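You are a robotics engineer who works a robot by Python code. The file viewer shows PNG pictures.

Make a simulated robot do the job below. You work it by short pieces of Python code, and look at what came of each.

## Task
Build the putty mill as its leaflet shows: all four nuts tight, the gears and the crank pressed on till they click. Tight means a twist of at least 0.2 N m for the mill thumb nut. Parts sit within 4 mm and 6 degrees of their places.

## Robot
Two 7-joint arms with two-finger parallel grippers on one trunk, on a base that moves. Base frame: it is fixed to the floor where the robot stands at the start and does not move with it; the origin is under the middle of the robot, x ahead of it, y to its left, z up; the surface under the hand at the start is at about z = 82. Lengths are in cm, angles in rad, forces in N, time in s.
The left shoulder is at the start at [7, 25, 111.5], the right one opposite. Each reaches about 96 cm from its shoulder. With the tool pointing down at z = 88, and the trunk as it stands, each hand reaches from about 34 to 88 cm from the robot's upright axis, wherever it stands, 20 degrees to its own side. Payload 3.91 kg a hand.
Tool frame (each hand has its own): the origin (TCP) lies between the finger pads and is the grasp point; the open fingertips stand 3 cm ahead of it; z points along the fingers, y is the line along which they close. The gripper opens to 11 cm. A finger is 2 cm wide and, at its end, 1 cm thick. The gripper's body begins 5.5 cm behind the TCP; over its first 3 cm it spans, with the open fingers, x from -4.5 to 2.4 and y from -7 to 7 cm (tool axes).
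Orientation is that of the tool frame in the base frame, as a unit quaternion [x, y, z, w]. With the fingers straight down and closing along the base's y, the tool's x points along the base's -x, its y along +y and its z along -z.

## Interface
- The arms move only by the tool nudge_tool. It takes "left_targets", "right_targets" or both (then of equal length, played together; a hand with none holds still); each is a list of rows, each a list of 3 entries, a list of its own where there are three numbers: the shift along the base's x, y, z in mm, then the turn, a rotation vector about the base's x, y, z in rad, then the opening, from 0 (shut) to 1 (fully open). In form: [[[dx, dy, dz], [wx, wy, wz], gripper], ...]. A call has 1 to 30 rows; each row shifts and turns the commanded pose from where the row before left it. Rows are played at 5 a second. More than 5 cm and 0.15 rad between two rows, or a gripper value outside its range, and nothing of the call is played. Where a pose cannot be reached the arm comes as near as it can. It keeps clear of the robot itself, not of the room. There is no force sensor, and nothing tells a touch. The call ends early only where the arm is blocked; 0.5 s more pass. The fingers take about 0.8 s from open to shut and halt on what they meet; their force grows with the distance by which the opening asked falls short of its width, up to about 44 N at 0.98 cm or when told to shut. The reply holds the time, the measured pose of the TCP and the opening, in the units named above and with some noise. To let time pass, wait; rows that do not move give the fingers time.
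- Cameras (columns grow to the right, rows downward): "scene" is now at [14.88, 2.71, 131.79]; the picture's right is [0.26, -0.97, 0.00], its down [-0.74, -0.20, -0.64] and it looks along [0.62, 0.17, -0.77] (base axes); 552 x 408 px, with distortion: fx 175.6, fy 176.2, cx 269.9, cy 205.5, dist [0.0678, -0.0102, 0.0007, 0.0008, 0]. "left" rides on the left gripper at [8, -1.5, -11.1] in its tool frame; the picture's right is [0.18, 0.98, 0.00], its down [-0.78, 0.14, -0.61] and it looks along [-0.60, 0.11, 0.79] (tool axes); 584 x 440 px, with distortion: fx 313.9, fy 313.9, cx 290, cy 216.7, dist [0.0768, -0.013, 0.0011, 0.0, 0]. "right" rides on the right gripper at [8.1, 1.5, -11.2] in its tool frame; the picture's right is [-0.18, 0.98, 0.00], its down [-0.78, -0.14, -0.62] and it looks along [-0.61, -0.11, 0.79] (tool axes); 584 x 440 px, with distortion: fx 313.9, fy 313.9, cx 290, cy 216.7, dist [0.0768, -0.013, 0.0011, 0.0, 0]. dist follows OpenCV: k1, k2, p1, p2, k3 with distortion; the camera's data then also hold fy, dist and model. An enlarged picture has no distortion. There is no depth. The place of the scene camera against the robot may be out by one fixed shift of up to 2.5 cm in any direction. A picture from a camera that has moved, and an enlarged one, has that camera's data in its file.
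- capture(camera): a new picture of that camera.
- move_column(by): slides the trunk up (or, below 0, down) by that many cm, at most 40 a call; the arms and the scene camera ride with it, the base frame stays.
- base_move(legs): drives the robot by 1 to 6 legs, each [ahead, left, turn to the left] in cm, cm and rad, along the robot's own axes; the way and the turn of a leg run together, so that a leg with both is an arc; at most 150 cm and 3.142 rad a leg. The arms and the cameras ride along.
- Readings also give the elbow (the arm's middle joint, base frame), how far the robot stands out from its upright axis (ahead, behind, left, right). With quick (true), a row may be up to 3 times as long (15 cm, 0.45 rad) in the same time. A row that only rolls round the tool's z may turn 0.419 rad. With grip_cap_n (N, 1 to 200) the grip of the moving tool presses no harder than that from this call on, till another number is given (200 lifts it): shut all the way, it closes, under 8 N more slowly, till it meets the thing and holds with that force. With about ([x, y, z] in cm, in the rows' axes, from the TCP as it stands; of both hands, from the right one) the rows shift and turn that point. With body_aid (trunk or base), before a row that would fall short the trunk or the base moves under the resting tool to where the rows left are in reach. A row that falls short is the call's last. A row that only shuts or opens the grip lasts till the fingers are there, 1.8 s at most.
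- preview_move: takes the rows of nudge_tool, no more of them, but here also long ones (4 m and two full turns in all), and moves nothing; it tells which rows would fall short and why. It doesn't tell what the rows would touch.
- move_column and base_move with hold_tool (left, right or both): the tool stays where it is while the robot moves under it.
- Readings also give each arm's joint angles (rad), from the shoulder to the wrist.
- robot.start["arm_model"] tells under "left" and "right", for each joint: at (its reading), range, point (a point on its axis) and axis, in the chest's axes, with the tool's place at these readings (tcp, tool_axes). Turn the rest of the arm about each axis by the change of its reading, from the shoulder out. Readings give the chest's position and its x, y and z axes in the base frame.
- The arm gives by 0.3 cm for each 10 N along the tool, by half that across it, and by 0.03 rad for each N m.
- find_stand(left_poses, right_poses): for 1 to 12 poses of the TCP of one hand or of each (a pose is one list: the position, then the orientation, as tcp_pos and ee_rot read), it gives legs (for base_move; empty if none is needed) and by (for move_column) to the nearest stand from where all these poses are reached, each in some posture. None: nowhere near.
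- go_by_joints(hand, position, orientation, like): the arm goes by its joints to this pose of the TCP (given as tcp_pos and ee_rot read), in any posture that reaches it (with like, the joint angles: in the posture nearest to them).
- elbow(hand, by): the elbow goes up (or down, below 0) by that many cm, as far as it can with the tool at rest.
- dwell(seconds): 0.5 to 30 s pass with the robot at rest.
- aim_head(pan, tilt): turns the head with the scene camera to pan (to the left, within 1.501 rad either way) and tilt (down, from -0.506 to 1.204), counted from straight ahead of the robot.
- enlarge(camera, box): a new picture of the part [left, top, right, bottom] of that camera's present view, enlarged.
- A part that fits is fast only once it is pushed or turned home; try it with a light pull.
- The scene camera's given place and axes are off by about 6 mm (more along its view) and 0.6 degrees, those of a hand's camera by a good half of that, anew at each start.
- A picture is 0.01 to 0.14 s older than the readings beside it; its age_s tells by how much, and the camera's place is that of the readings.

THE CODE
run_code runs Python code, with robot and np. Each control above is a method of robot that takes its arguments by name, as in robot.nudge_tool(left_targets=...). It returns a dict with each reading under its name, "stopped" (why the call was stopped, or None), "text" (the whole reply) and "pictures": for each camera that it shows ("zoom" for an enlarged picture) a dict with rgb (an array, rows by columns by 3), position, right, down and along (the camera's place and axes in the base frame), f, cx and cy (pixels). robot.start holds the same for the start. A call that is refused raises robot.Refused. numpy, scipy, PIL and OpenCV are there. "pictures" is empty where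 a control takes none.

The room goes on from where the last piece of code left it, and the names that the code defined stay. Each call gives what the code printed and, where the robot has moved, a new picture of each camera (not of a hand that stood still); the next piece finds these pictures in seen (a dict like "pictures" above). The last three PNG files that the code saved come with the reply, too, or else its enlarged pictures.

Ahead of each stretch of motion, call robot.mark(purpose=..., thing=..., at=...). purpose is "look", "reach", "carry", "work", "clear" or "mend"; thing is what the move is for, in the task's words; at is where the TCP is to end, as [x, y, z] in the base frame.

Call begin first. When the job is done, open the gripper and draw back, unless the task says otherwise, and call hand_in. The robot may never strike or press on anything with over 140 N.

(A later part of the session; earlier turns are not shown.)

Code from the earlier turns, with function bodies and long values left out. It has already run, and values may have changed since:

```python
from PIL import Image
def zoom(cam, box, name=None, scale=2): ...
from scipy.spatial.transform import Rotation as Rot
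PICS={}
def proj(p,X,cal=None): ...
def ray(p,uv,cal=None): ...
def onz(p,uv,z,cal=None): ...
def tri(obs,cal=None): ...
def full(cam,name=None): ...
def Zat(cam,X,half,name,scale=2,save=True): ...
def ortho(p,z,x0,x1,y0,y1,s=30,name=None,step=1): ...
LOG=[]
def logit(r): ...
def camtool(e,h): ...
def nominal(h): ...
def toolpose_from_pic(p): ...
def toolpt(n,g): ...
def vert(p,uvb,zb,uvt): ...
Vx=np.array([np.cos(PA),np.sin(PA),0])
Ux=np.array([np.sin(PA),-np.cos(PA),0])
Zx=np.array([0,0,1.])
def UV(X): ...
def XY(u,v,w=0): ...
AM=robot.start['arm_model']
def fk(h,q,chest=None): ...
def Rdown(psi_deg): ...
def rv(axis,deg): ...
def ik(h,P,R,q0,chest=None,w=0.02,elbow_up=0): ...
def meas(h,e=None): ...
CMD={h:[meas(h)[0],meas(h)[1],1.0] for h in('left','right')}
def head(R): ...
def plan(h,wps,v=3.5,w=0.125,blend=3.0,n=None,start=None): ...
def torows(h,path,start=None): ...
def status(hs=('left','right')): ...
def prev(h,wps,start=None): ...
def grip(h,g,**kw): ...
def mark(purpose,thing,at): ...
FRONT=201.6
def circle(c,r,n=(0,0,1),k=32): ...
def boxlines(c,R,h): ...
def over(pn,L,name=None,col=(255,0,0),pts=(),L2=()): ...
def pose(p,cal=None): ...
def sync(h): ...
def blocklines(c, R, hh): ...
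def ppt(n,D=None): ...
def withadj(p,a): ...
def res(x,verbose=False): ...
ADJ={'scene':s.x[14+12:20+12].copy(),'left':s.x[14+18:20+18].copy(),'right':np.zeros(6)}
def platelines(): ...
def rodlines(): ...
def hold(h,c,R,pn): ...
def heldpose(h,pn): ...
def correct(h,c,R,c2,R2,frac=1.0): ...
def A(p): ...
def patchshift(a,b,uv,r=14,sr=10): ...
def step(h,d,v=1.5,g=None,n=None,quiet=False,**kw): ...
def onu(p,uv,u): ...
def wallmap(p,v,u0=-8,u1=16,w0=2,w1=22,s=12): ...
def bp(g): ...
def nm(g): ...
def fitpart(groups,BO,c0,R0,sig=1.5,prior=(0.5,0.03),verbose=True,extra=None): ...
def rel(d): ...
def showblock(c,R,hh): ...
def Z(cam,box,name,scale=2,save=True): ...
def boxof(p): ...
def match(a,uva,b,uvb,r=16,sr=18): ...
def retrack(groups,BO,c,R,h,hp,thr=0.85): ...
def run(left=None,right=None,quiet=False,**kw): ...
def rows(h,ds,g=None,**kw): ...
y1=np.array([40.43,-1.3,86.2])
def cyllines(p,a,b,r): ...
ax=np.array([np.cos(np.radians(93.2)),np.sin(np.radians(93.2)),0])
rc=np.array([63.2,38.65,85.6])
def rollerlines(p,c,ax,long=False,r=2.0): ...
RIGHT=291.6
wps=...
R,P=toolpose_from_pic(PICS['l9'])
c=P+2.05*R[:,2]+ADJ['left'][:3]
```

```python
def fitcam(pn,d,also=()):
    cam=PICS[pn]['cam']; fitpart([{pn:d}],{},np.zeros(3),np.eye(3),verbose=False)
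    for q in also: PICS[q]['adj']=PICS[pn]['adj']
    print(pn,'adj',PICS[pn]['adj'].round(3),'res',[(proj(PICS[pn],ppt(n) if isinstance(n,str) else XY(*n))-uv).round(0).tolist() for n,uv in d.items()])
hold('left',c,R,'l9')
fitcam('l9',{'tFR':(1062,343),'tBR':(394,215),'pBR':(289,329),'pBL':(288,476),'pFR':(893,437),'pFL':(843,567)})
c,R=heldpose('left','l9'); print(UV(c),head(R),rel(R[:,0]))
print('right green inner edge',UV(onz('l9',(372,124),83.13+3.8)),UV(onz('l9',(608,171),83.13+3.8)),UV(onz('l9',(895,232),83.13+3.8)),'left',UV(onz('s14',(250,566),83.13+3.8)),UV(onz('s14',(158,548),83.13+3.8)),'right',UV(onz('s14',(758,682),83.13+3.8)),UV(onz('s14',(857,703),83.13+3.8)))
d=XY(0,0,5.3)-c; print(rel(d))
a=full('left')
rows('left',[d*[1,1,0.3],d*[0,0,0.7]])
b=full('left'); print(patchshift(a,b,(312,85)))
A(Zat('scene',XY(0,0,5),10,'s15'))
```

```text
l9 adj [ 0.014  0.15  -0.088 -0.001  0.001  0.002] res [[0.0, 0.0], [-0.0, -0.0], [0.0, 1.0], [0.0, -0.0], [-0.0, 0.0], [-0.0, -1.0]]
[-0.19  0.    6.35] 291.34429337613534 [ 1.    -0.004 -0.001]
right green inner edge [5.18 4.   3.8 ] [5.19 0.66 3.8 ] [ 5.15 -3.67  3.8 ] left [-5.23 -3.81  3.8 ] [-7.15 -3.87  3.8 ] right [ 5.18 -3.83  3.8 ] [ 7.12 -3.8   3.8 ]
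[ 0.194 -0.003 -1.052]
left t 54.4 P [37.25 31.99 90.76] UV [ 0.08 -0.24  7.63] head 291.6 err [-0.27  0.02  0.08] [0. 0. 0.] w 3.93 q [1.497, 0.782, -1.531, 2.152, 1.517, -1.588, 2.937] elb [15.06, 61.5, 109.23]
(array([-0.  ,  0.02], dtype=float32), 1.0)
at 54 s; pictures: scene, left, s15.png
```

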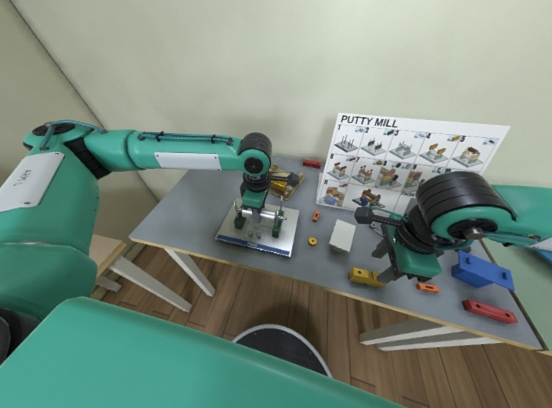

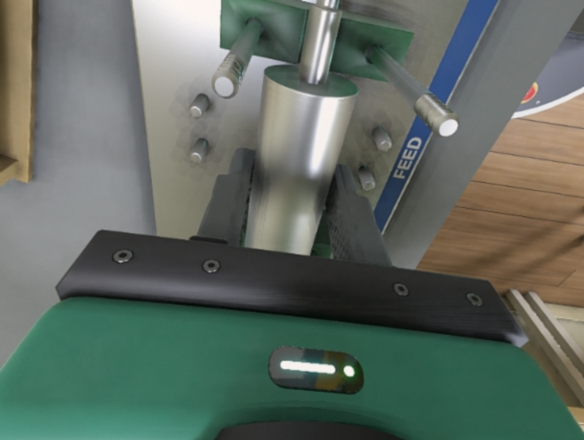

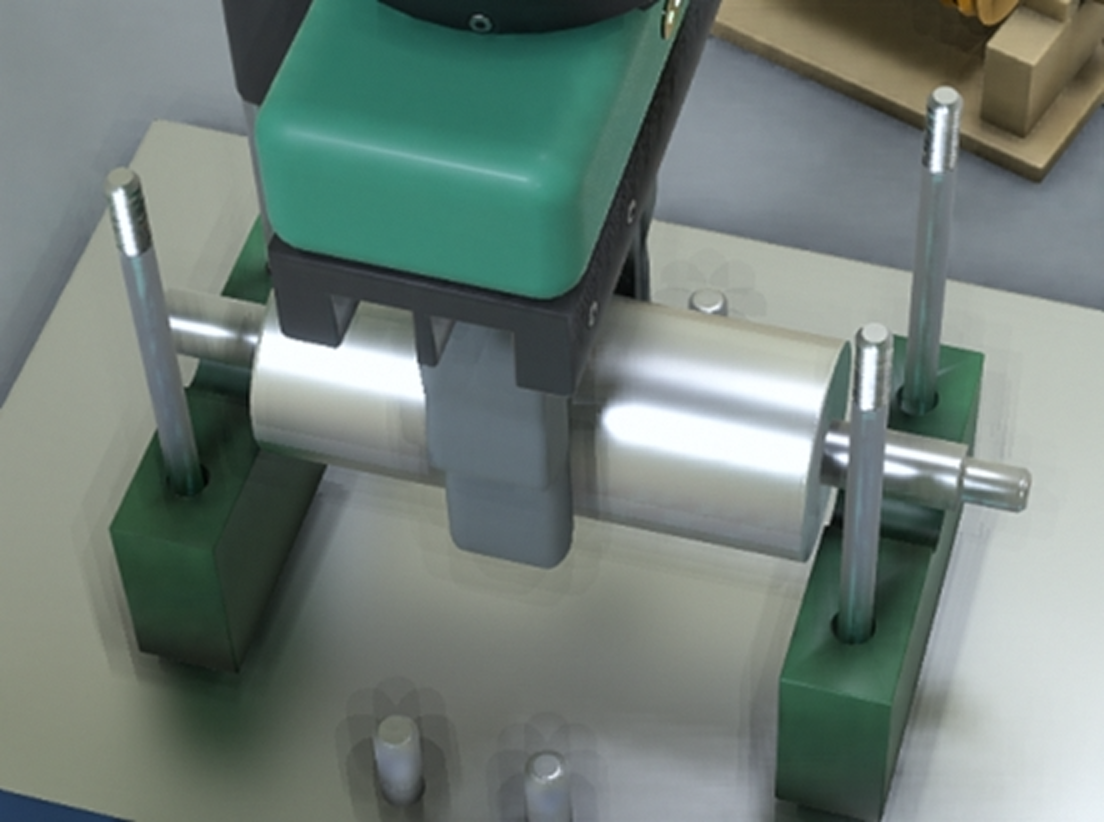

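```python
rows('left',[0.22*Vx+0.04*Ux-0.4*Zx,-0.7*Zx,-0.5*Zx])
b=full('left'); print(patchshift(a,b,(312,85)))
mark('clear','smooth roller',CMD['left'][0]+[0,0,12])
grip('left',0.52)
A(Zat('scene',XY(0,0,5),10,'s15',save=False)); over('s15',rollerlines('s15',XY(0,0.1,3.8),Ux))
```

```text
left t 55.3 P [37.51 31.96 89.26] UV [ 0.2  -0.01  6.13] head 291.5 err [-0.23 -0.05  0.18] [ 0.001  0.002 -0.002] w 3.93 q [1.499, 0.775, -1.567, 2.14, 1.499, -1.562, 2.93] elb [15.1, 61.6, 108.99]
(array([0.66, 0.14], dtype=float32), 0.98)
left t 56.1 P [37.71 31.88 89.12] UV [0.35 0.14 5.99] head 291.9 err [-0.03 -0.13  0.04] [0.001 0.002 0.006] w 5.69 q [1.494, 0.773, -1.571, 2.138, 1.496, -1.559, 2.937] elb [15.71, 61.36, 108.81]
at 56 s; pictures: scene, left, s15.png
```

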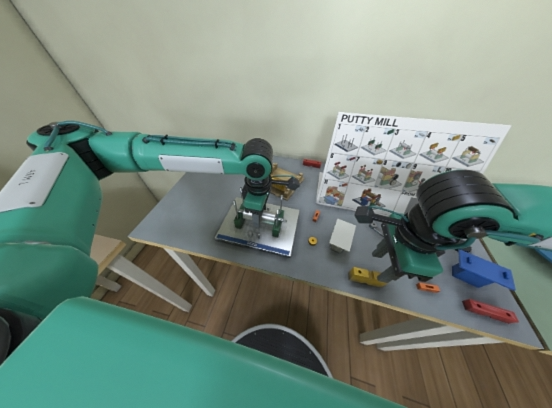

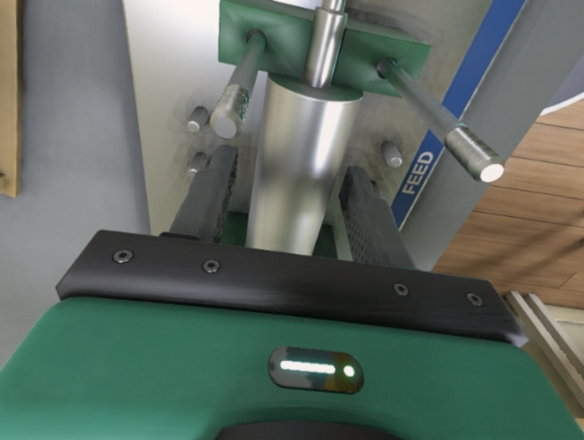

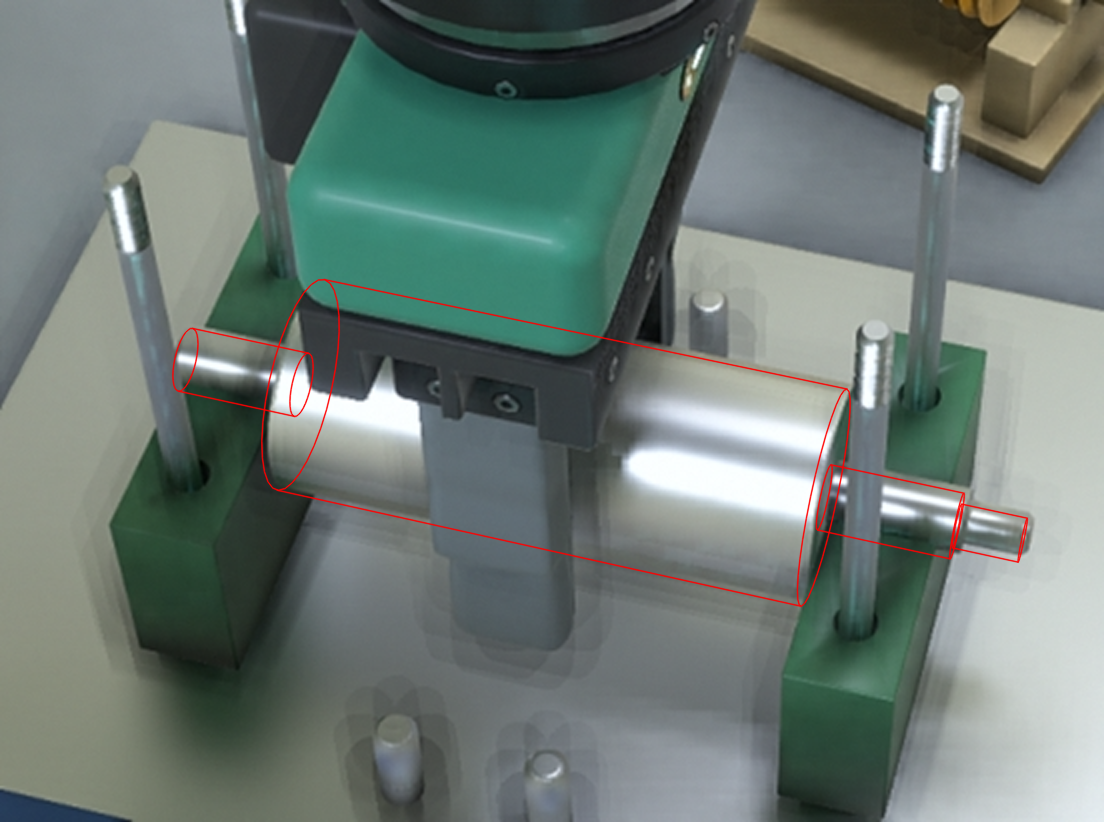

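```python
p=full('right','r4'); h1,h2=onz('r4',(283,99.5),86.3),onz('r4',(296.3,175),86.3); y1=(h1+h2)/2; ps=np.degrees(np.arctan2(*(h1-h2)[1::-1])); print(y1,ps,np.linalg.norm(h1-h2))
pl=plan('left',[(CMD['left'][0]+[0,0,12.5],None,None),(XY(-22,8,22),Rdown(200),None)],blend=2)
run(left=pl)
mark('reach','yellow block',[y1[0],y1[1],87.8])
run(right=plan('right',[([y1[0]+0.15,y1[1],87.8],Rdown(ps),0.36)],v=2.5))
grip('right',0.0)
Z('right',[140,30,420,260],'r5')
```

```text
[40.3089 -1.1797 86.3   ] 114.57413821937467 5.167778827738576
left t 60.8 P [ 36.59  55.31 104.99] UV [-21.85   7.73  21.86] head 200.3 err [-0.2  -0.24 -0.14] [-0.006  0.001  0.005] w 5.69 q [1.653, 1.108, -1.328, 1.815, 1.689, -1.866, 0.705] elb [2.41, 65.33, 113.35]
right t 63.1 P [40.26 -1.14 87.68] UV [31.99 -9.64  4.55] head 114.3 err [-0.2   0.04 -0.12] [-0.001 -0.002 -0.004] w 3.91 q [1.499, 0.822, -1.651, 2.414, -1.707, 1.52, -0.017] elb [52.43, -35.9, 109.1]
right t 63.7 P [40.26 -1.12 87.71] UV [31.97 -9.63  4.58] head 114.3 err [-0.2   0.06 -0.09] [-0.003 -0.001 -0.004] w 1.96 q [1.501, 0.82, -1.651, 2.414, -1.705, 1.52, -0.017] elb [52.43, -35.9, 109.1]
at 64 s; pictures: scene, right, left, r5.png
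```

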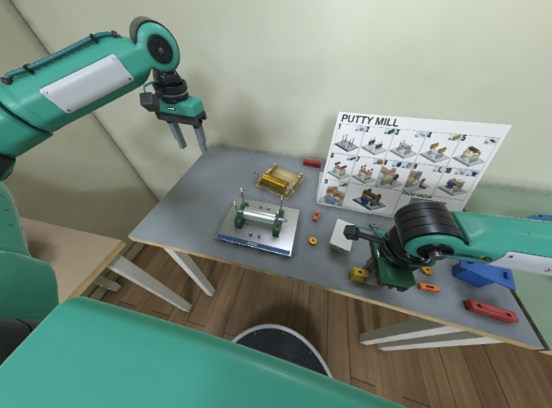

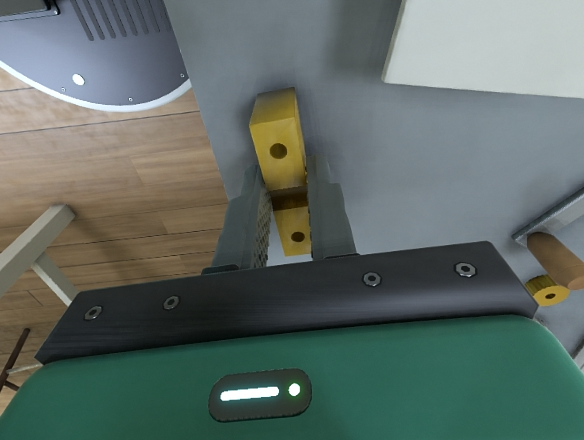

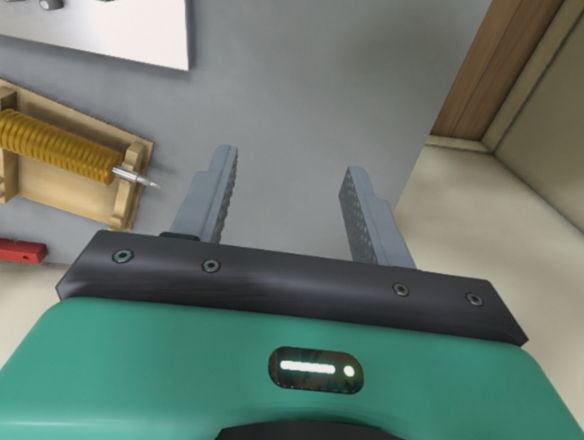

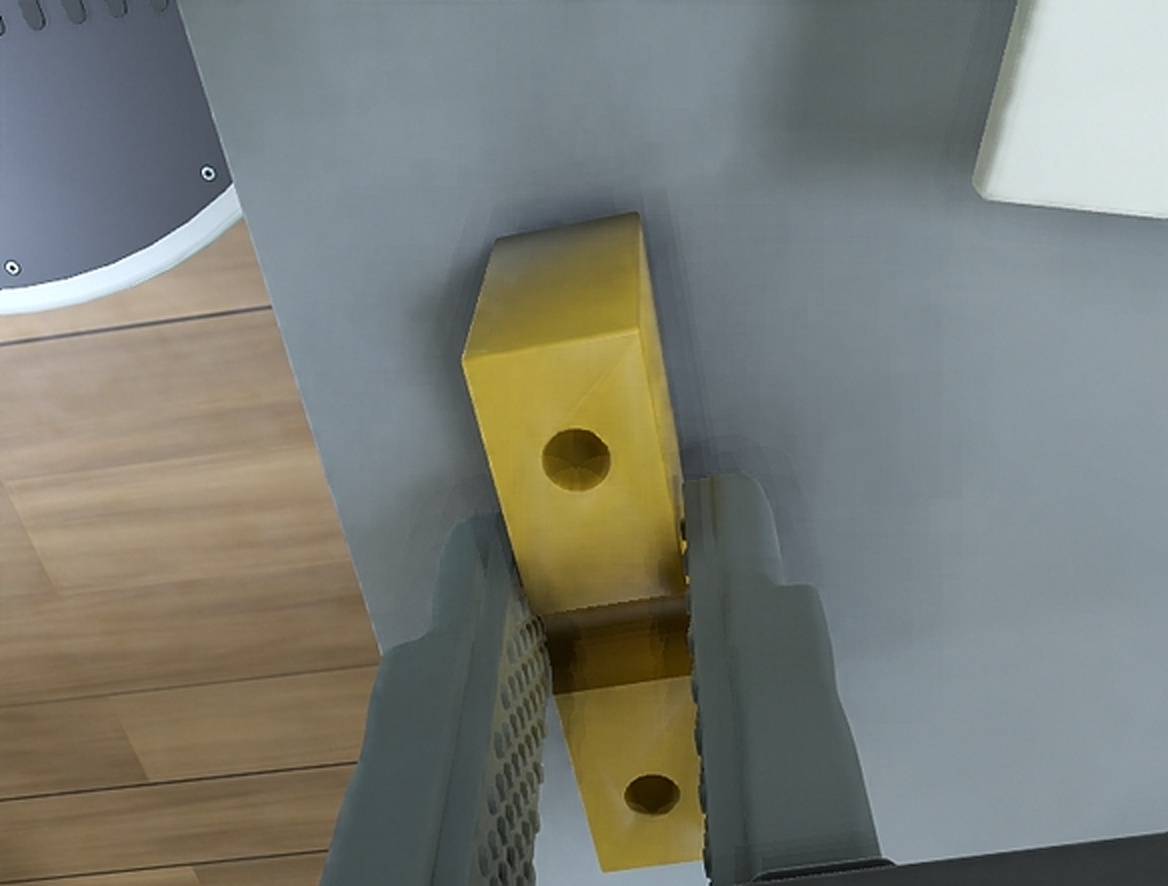

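```python
mark('carry','yellow block',XY(-6.2,0,9.8))
P=CMD['right'][0]
wps=[([P[0],P[1],96],None,None),(XY(17,-5,20.5),Rdown(160),None),(XY(-4,-0.2,20.5),Rdown(199),None),(XY(-6.1,-0.1,18.7),Rdown(FRONT),None)]
run(right=plan('right',wps))
A(Z('right',[30,0,370,260],'r6',save=False)); over('r6',platelines())
A(Zat('scene',XY(-1,0,10),11,'s16',save=False)); over('s16',platelines())
```

```text
right t 68.4 P [ 34.96  37.74 101.84] UV [-6.11 -0.26 18.71] head 201.2 err [-0.15 -0.04  0.01] [ 0.002  0.002 -0.007] w 1.96 q [1.705, -0.206, -1.45, 1.388, -1.459, 1.681, -1.527] elb [47.74, 3.01, 116.57]
at 68 s; pictures: scene, right, r6.png, s16.png
```

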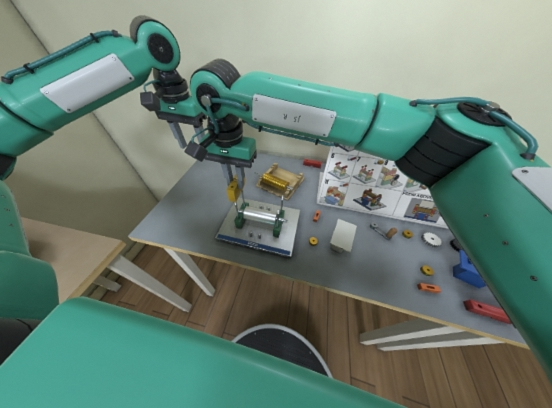

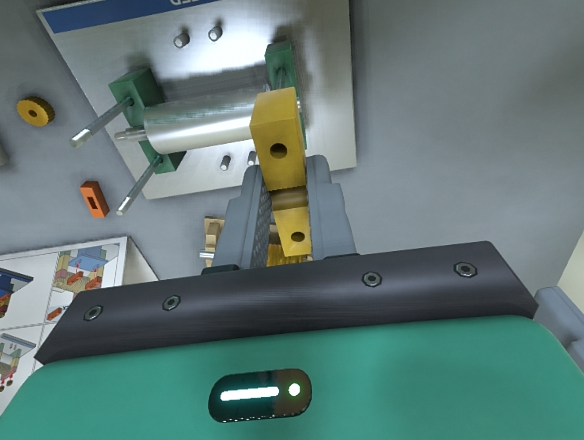

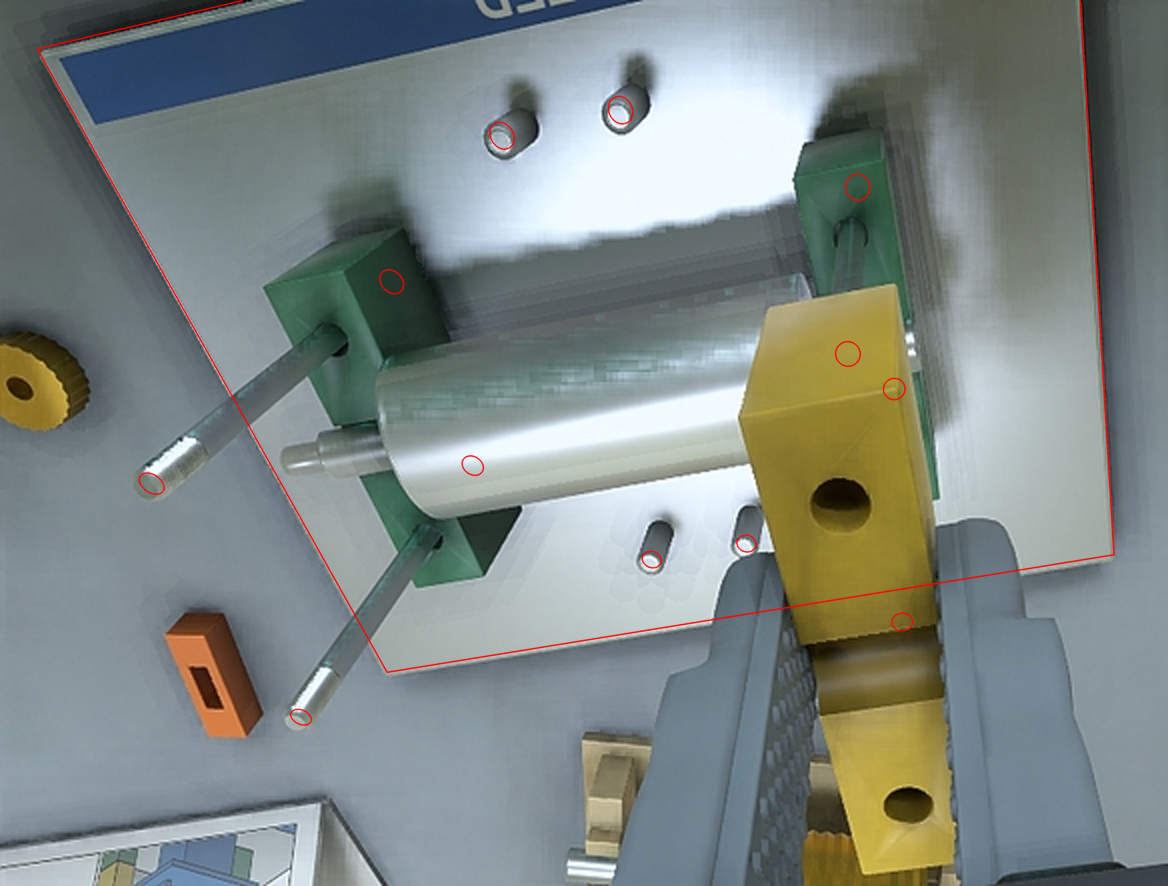

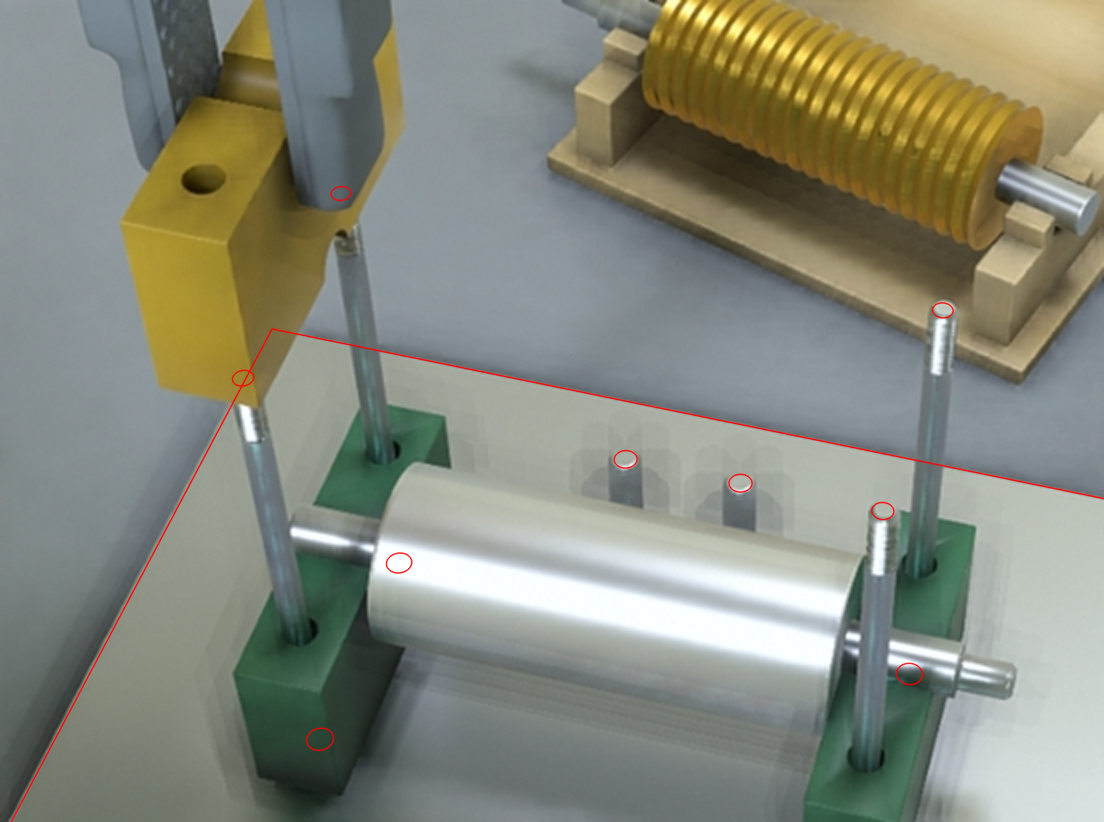

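```python
import inspect
_ls=least_squares
def least_squares_r(f,x0,**k): return _ls(f,x0,loss='soft_l1',f_scale=1.5,**k)
src_least=least_squares; least_squares=least_squares_r
GR=[{'r6':{'tFR':(147,486),'tBR':(297,720),'pFR':(501,140),'pFL':(621,114),'pBR':(650,563),'pBL':(744,546),'cBR':(386,674),'cBL':(1112,558)}},{'s16':{'tFR':(882,511),'tBR':(943,309),'pBL':(625,459),'pBR':(740,483)}}]
a_,b_=3.98,.98
BO={'r6':[((2.6,0,0),(841,504)),((-2.6,0,0),(908,804)),((a_,b_,0),(901,390)),((a_,-b_,0),(739,417)),((a_,b_,4.2),(896,284)),((a_,-b_,4.2),(767,307)),((-a_,-b_,0),(862,875))],
's16':[((2.6,0,0),(203,179)),((a_,b_,0),(122,222)),((a_,-b_,0),(226,243)),((a_,b_,4.2),(160,385)),((a_,-b_,4.2),(259,406)),((-a_,-b_,4.2),(404,130))]}
P0,R0=meas('right'); c,R=fitpart(GR,BO,P0+R0[:,2]*1.5,R0); showblock(c,R,4.2)
```

```text
s16 (-3.98, -0.98, 4.2) [ 3.  -3.8]
cost 14.6 adj [[0.07, -0.039, -0.164, 0.002, -0.003, 0.001], [0.086, -0.132, -0.118, 0.003, 0.003, 0.001]] sd [0.028 0.027 0.038 0.004 0.004 0.003]
holes [array([-6.27, -2.44, 12.83]), array([-6.26,  2.76, 12.78])] head 201.49 down [-0.003 -0.009 -1.   ]
at 68 s; pictures: none, as the robot has not moved
```

```python
Image.new('RGB',(8,8)).save('none.png')
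def holeerr(c,R,hh,u):
    m=c+R[:,2]*hh; return UV(m)-[u,0,0]
rows('right',[0.06*Ux-0.16*Vx-0.2*Zx,-0.25*Zx])
GR,BO,c,R,hp=retrack(GR,BO,c,R,'right','r6'); showblock(c,R,4.2)
e=holeerr(c,R,4.2,-6.2); print(e)
if np.hypot(e[0],e[1])<0.12:
    a=full('right')
    rows('right',[-0.6*(e[0]*Ux+e[1]*Vx)-0.2*Zx,-0.3*Zx,-0.5*Zx,-0.5*Zx])
    b=full('right'); sh=patchshift(a,b,(278,151)),patchshift(a,b,(297,236),10); print(sh)
    err=meas('right')[0][2]-CMD['right'][0][2]
    if max(abs(sh[0][0]).max(),abs(sh[1][0]).max())<0.6 and err<0.2:
        step('right',-(e[2]-1.5-3.8+0.1)*Zx,v=1.6)
A(Zat('scene',XY(-2,0,7),10,'s17',save=False)); over('s17',blocklines(XY(-6.2,0,8.0),Rdown(FRONT),4.2)[:6])
```

```text
right t 69.1 P [ 34.84  37.72 101.28] UV [-6.14 -0.38 18.15] head 201.2 err [-0.14  0.05 -0.1 ] [ 0.002  0.002 -0.007] w 1.96 q [1.7, -0.204, -1.457, 1.396, -1.464, 1.674, -1.522] elb [47.99, 3.05, 116.24]
lost [('r6', 'pBL'), ('r6', (-3.98, -0.98, 0)), ('s16', (3.98, 0.98, 4.2)), ('s16', (3.98, -0.98, 4.2))]
  t3 (2.6, 0, 0) [ 1.9 10.2]
  t3 (3.98, 0.98, 0) [-3.8 -6.5]
cost 26.2 adj [[-0.041, 0.02, -0.219, 0.001, -0.007, 0.002], [0.131, -0.104, -0.121, 0.003, 0.004, 0.0]] sd [0.031 0.028 0.043 0.005 0.005 0.004]
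holes [array([-6.27, -2.67, 12.3 ]), array([-6.28,  2.53, 12.13])] head 201.65 down [-0.004 -0.032 -0.999]
[-0.07 -0.07 12.22]
right t 70.3 P [34.89 37.78 99.9 ] UV [-6.18 -0.31 16.77] head 201.2 err [-0.15  0.13  0.02] [ 0.001  0.004 -0.007] w 1.96 q [1.681, -0.202, -1.475, 1.401, -1.478, 1.656, -1.522] elb [47.83, 2.92, 115.27]
((array([0.  , 0.01], dtype=float32), 1.0), (array([ 0.01, -0.  ], dtype=float32), 1.0))
right t 72.1 P [34.81 37.64 92.9 ] UV [-6.08 -0.43  9.77] head 201.7 err [-0.23 -0.01  0.04] [ 0.    -0.002  0.001] w 1.98 q [1.593, -0.197, -1.567, 1.428, -1.557, 1.573, -1.515] elb [48.28, 2.78, 112.13]
at 72 s; pictures: scene, right, none.png, s17.png
```

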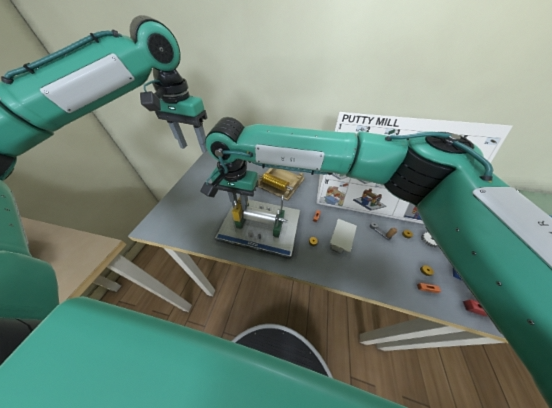

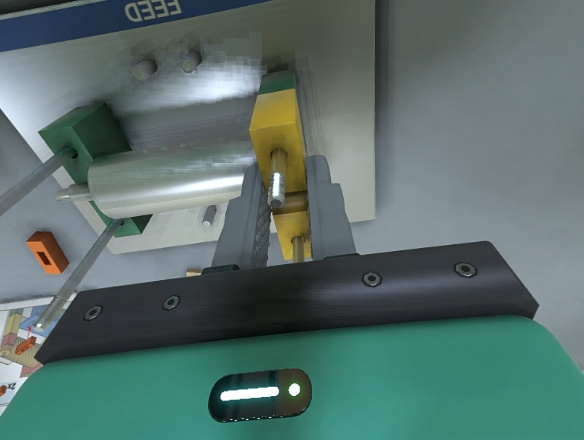

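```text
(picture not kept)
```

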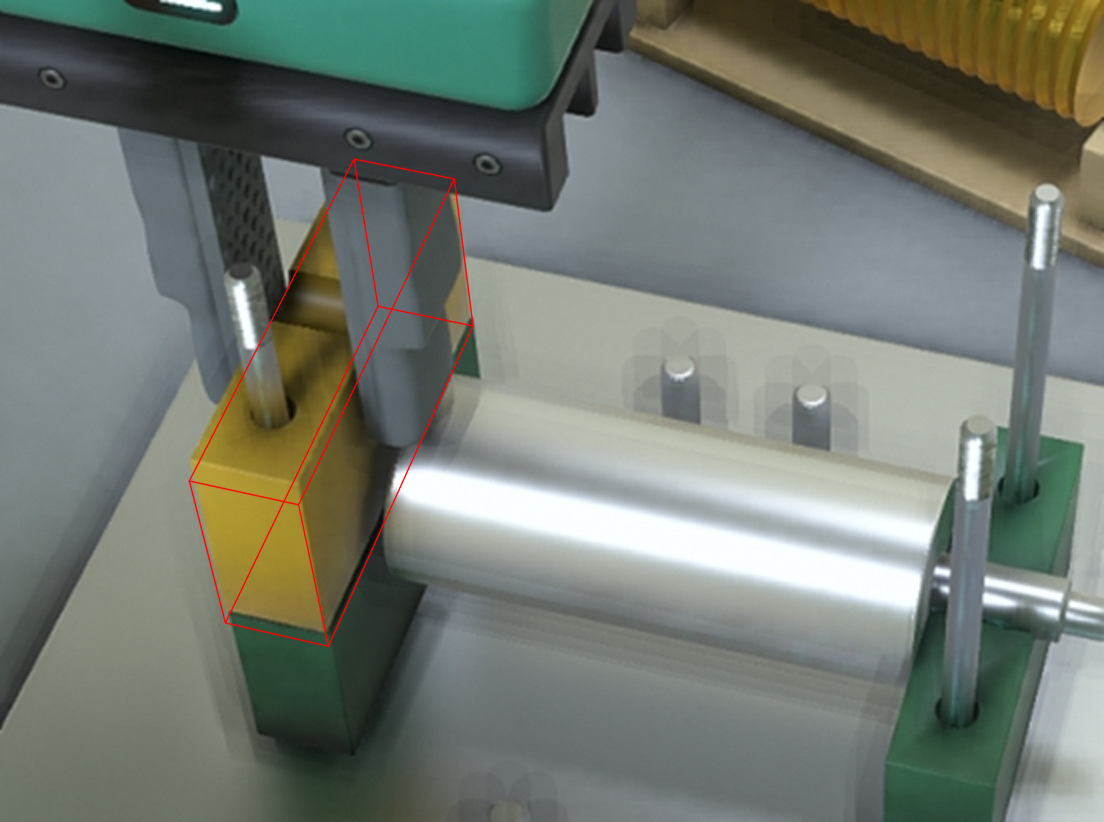

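```python
rows('right',[-0.35*Zx])
mark('clear','yellow block',CMD['right'][0]+[0,0,9])
grip('right',0.33)
A(Zat('scene',XY(-2,0,7),10,'s17',save=False)); over('s17',blocklines(XY(-6.2,0,8.0),Rdown(FRONT),4.2)[:6]+[circle(ppt(n),.2) for n in('tFL','tFR','tBR')])
Z('scene',[300,200,551,407],'a')
```

```text
right t 72.5 P [34.81 37.63 92.85] UV [-6.07 -0.44  9.72] head 201.7 err [-0.23 -0.02  0.34] [-0.    -0.008  0.001] w 1.98 q [1.592, -0.199, -1.571, 1.428, -1.56, 1.571, -1.515] elb [48.26, 2.7, 111.88]
right t 73.3 P [34.91 37.73 92.72] UV [-6.12 -0.31  9.59] head 201.7 err [-0.13  0.08  0.21] [-0.008 -0.001  0.001] w 3.66 q [1.588, -0.201, -1.571, 1.419, -1.555, 1.574, -1.52] elb [47.95, 3.0, 111.77]
at 73 s; pictures: scene, right, s17.png, a.png
```

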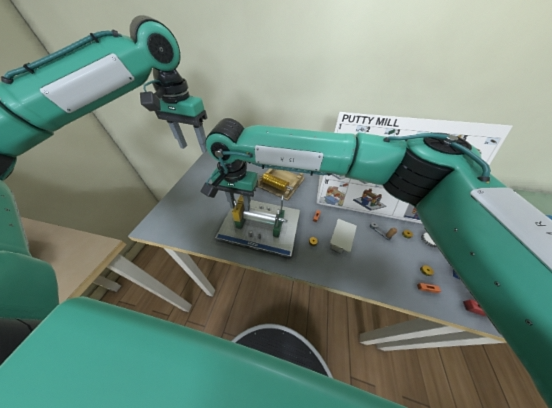

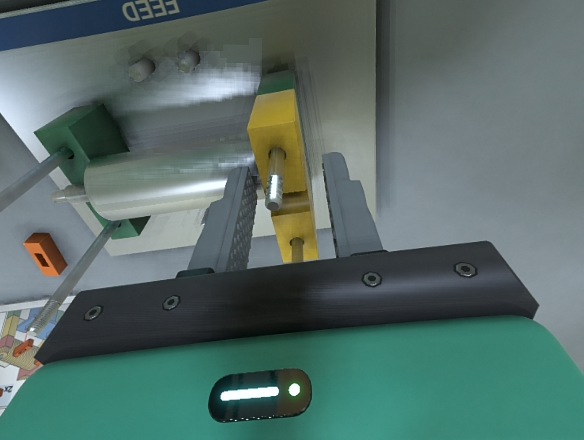

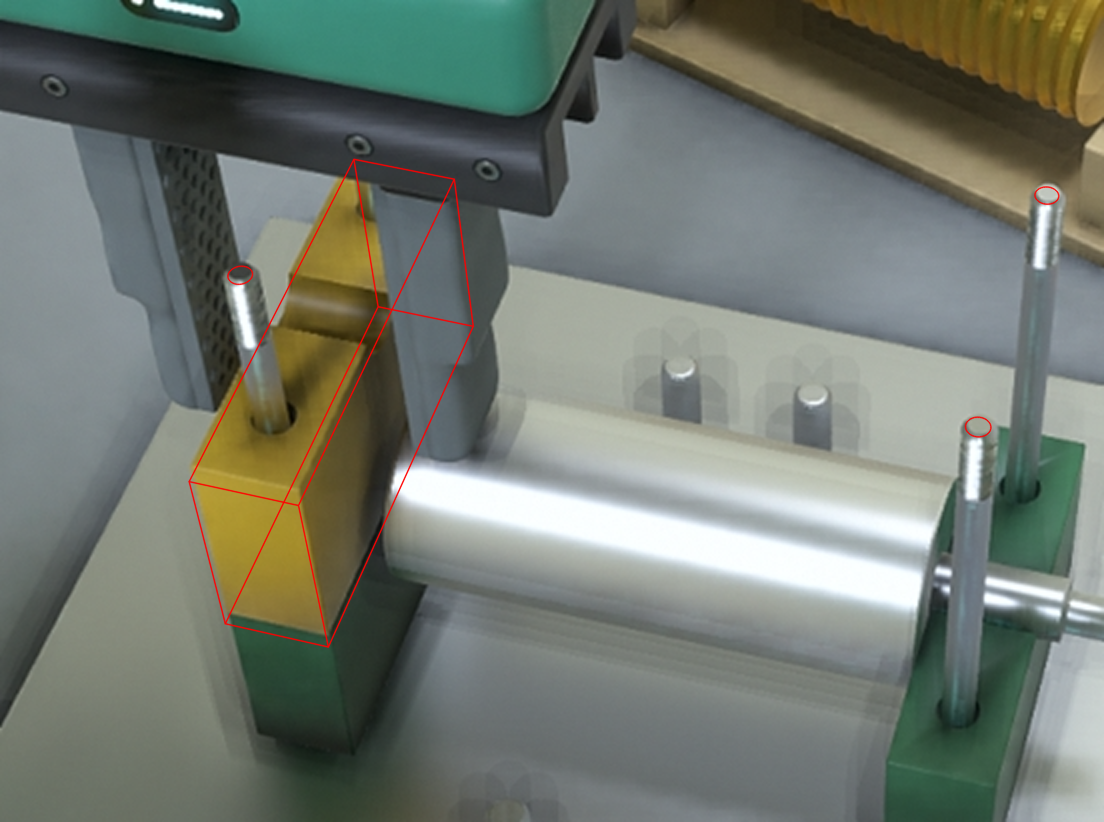

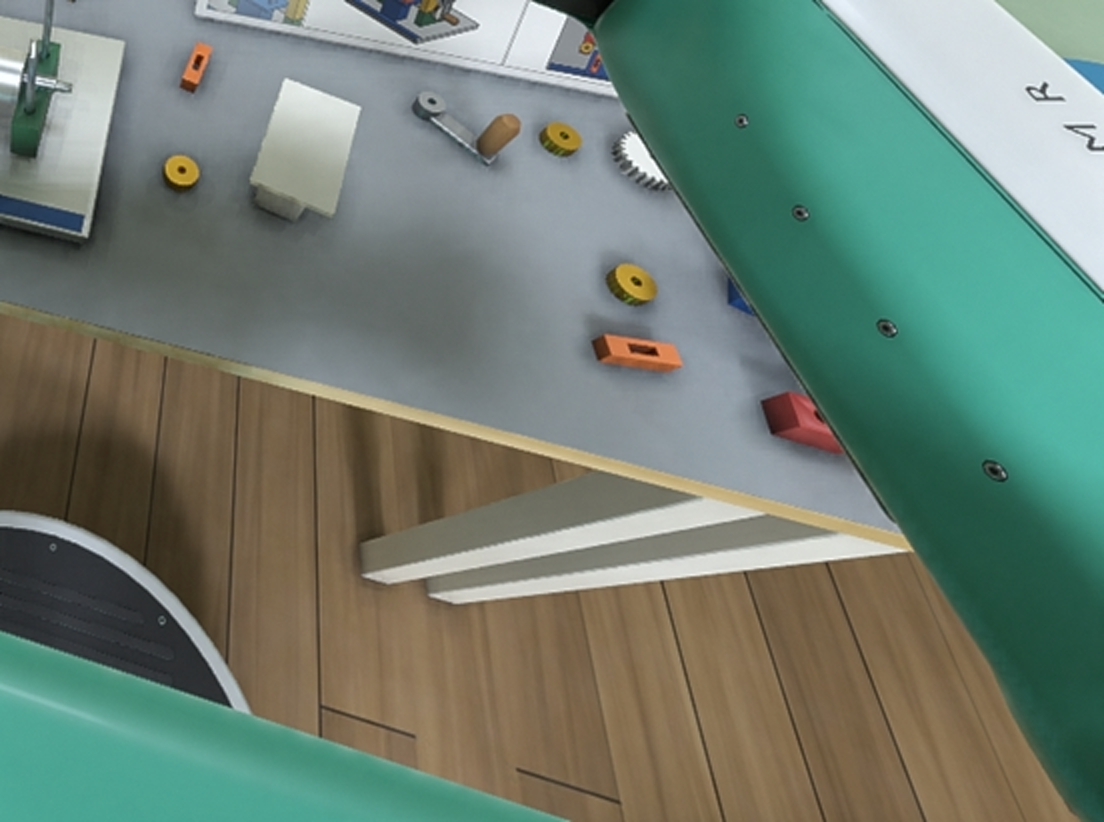

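```python
print('legs',[UV(onz('a',uv,0))[:2] for uv in [(362,575),(386,585),(362,543),(428,595),(452,604)]])
print('leg in right cam',[UV(onz('r4',uv,0))[:2] for uv in [(58,193),(78,192),(82,203)]],'rack',[UV(onz('r4',uv,0))[:2] for uv in [(32,315),(25,372)]])
for z in(20,25,30): print('base rim',z,[np.linalg.norm(onz('a',uv,z)[:2]).round(1) for uv in [(5,511),(130,555),(250,710)]],[np.linalg.norm(onz('r4',uv,z)[:2]).round(1) for uv in [(5,47),(130,99),(215,60)]])
def armframes(h,q,chest=None):
    m=AM[h]; R=np.eye(3); t=np.zeros(3); pts=[]; axs=[]
    for i in range(7):
        a=np.array(m['axis'][i]); a/=np.linalg.norm(a); p=np.array(m['point'][i]); pts.append(R@p+t); axs.append(R@a)
        Ri=Rot.from_rotvec(a*(q[i]-m['at'][i])).as_matrix(); t=R@(p-Ri@p)+t; R=R@Ri
    if chest is None: chest=(np.array(LOG[-1]['chest position']),np.array(LOG[-1]['chest axes']).T)
    c,Rc=chest; return np.array(pts)@Rc.T+c,np.array(axs)@Rc.T
def armlines(pn,h):
    q=LOG[-1][h+'_joint angles']; pts,ax=armframes(h,q); P,R=meas(h); off=P-fk(h,q)[0]; pts=pts+off
    L=cyllines(pn,pts[4],pts[5],4.5)+cyllines(pn,pts[5]-4*ax[5],pts[5]+4*ax[5],4.5)+cyllines(pn,P-10.5*R[:,2],P-15*R[:,2],3.8)+cyllines(pn,pts[3]-5*ax[3],pts[3]+5*ax[3],5.5)
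    L+=boxlines(P-8*R[:,2],R,np.array([2.4,5.4,2.5]))+boxlines(P+R@[8.8,1.6 if h=='right' else -1.6,-12.2],R,np.array([1.8,1.6,1.8]))
    return L
Z('scene',[170,90,400,230],'b',save=False); over('b',armlines('b','right'))
Z('scene',[60,0,260,160],'c',save=False); over('c',armlines('c','left'))
```

```text
legs [array([60.68, -9.4 ]), array([63.94, -9.73]), array([60.89, -5.44]), array([69.62, -9.42]), array([72.78, -9.63])]
leg in right cam [array([  83.87, -107.59]), array([ 84.18, -99.9 ]), array([  89.38, -101.13])] rack [array([ 156.92, -163.61]), array([ 213.13, -202.6 ])]
base rim 20 [np.float64(29.9), np.float64(30.2), np.float64(30.3)] [np.float64(34.7), np.float64(31.1), np.float64(29.0)]
base rim 25 [np.float64(29.2), np.float64(29.4), np.float64(29.2)] [np.float64(30.9), np.float64(29.2), np.float64(29.0)]
base rim 30 [np.float64(28.6), np.float64(28.6), np.float64(28.0)] [np.float64(27.2), np.float64(27.6), np.float64(29.1)]
at 73 s; pictures: b.png, c.png
```

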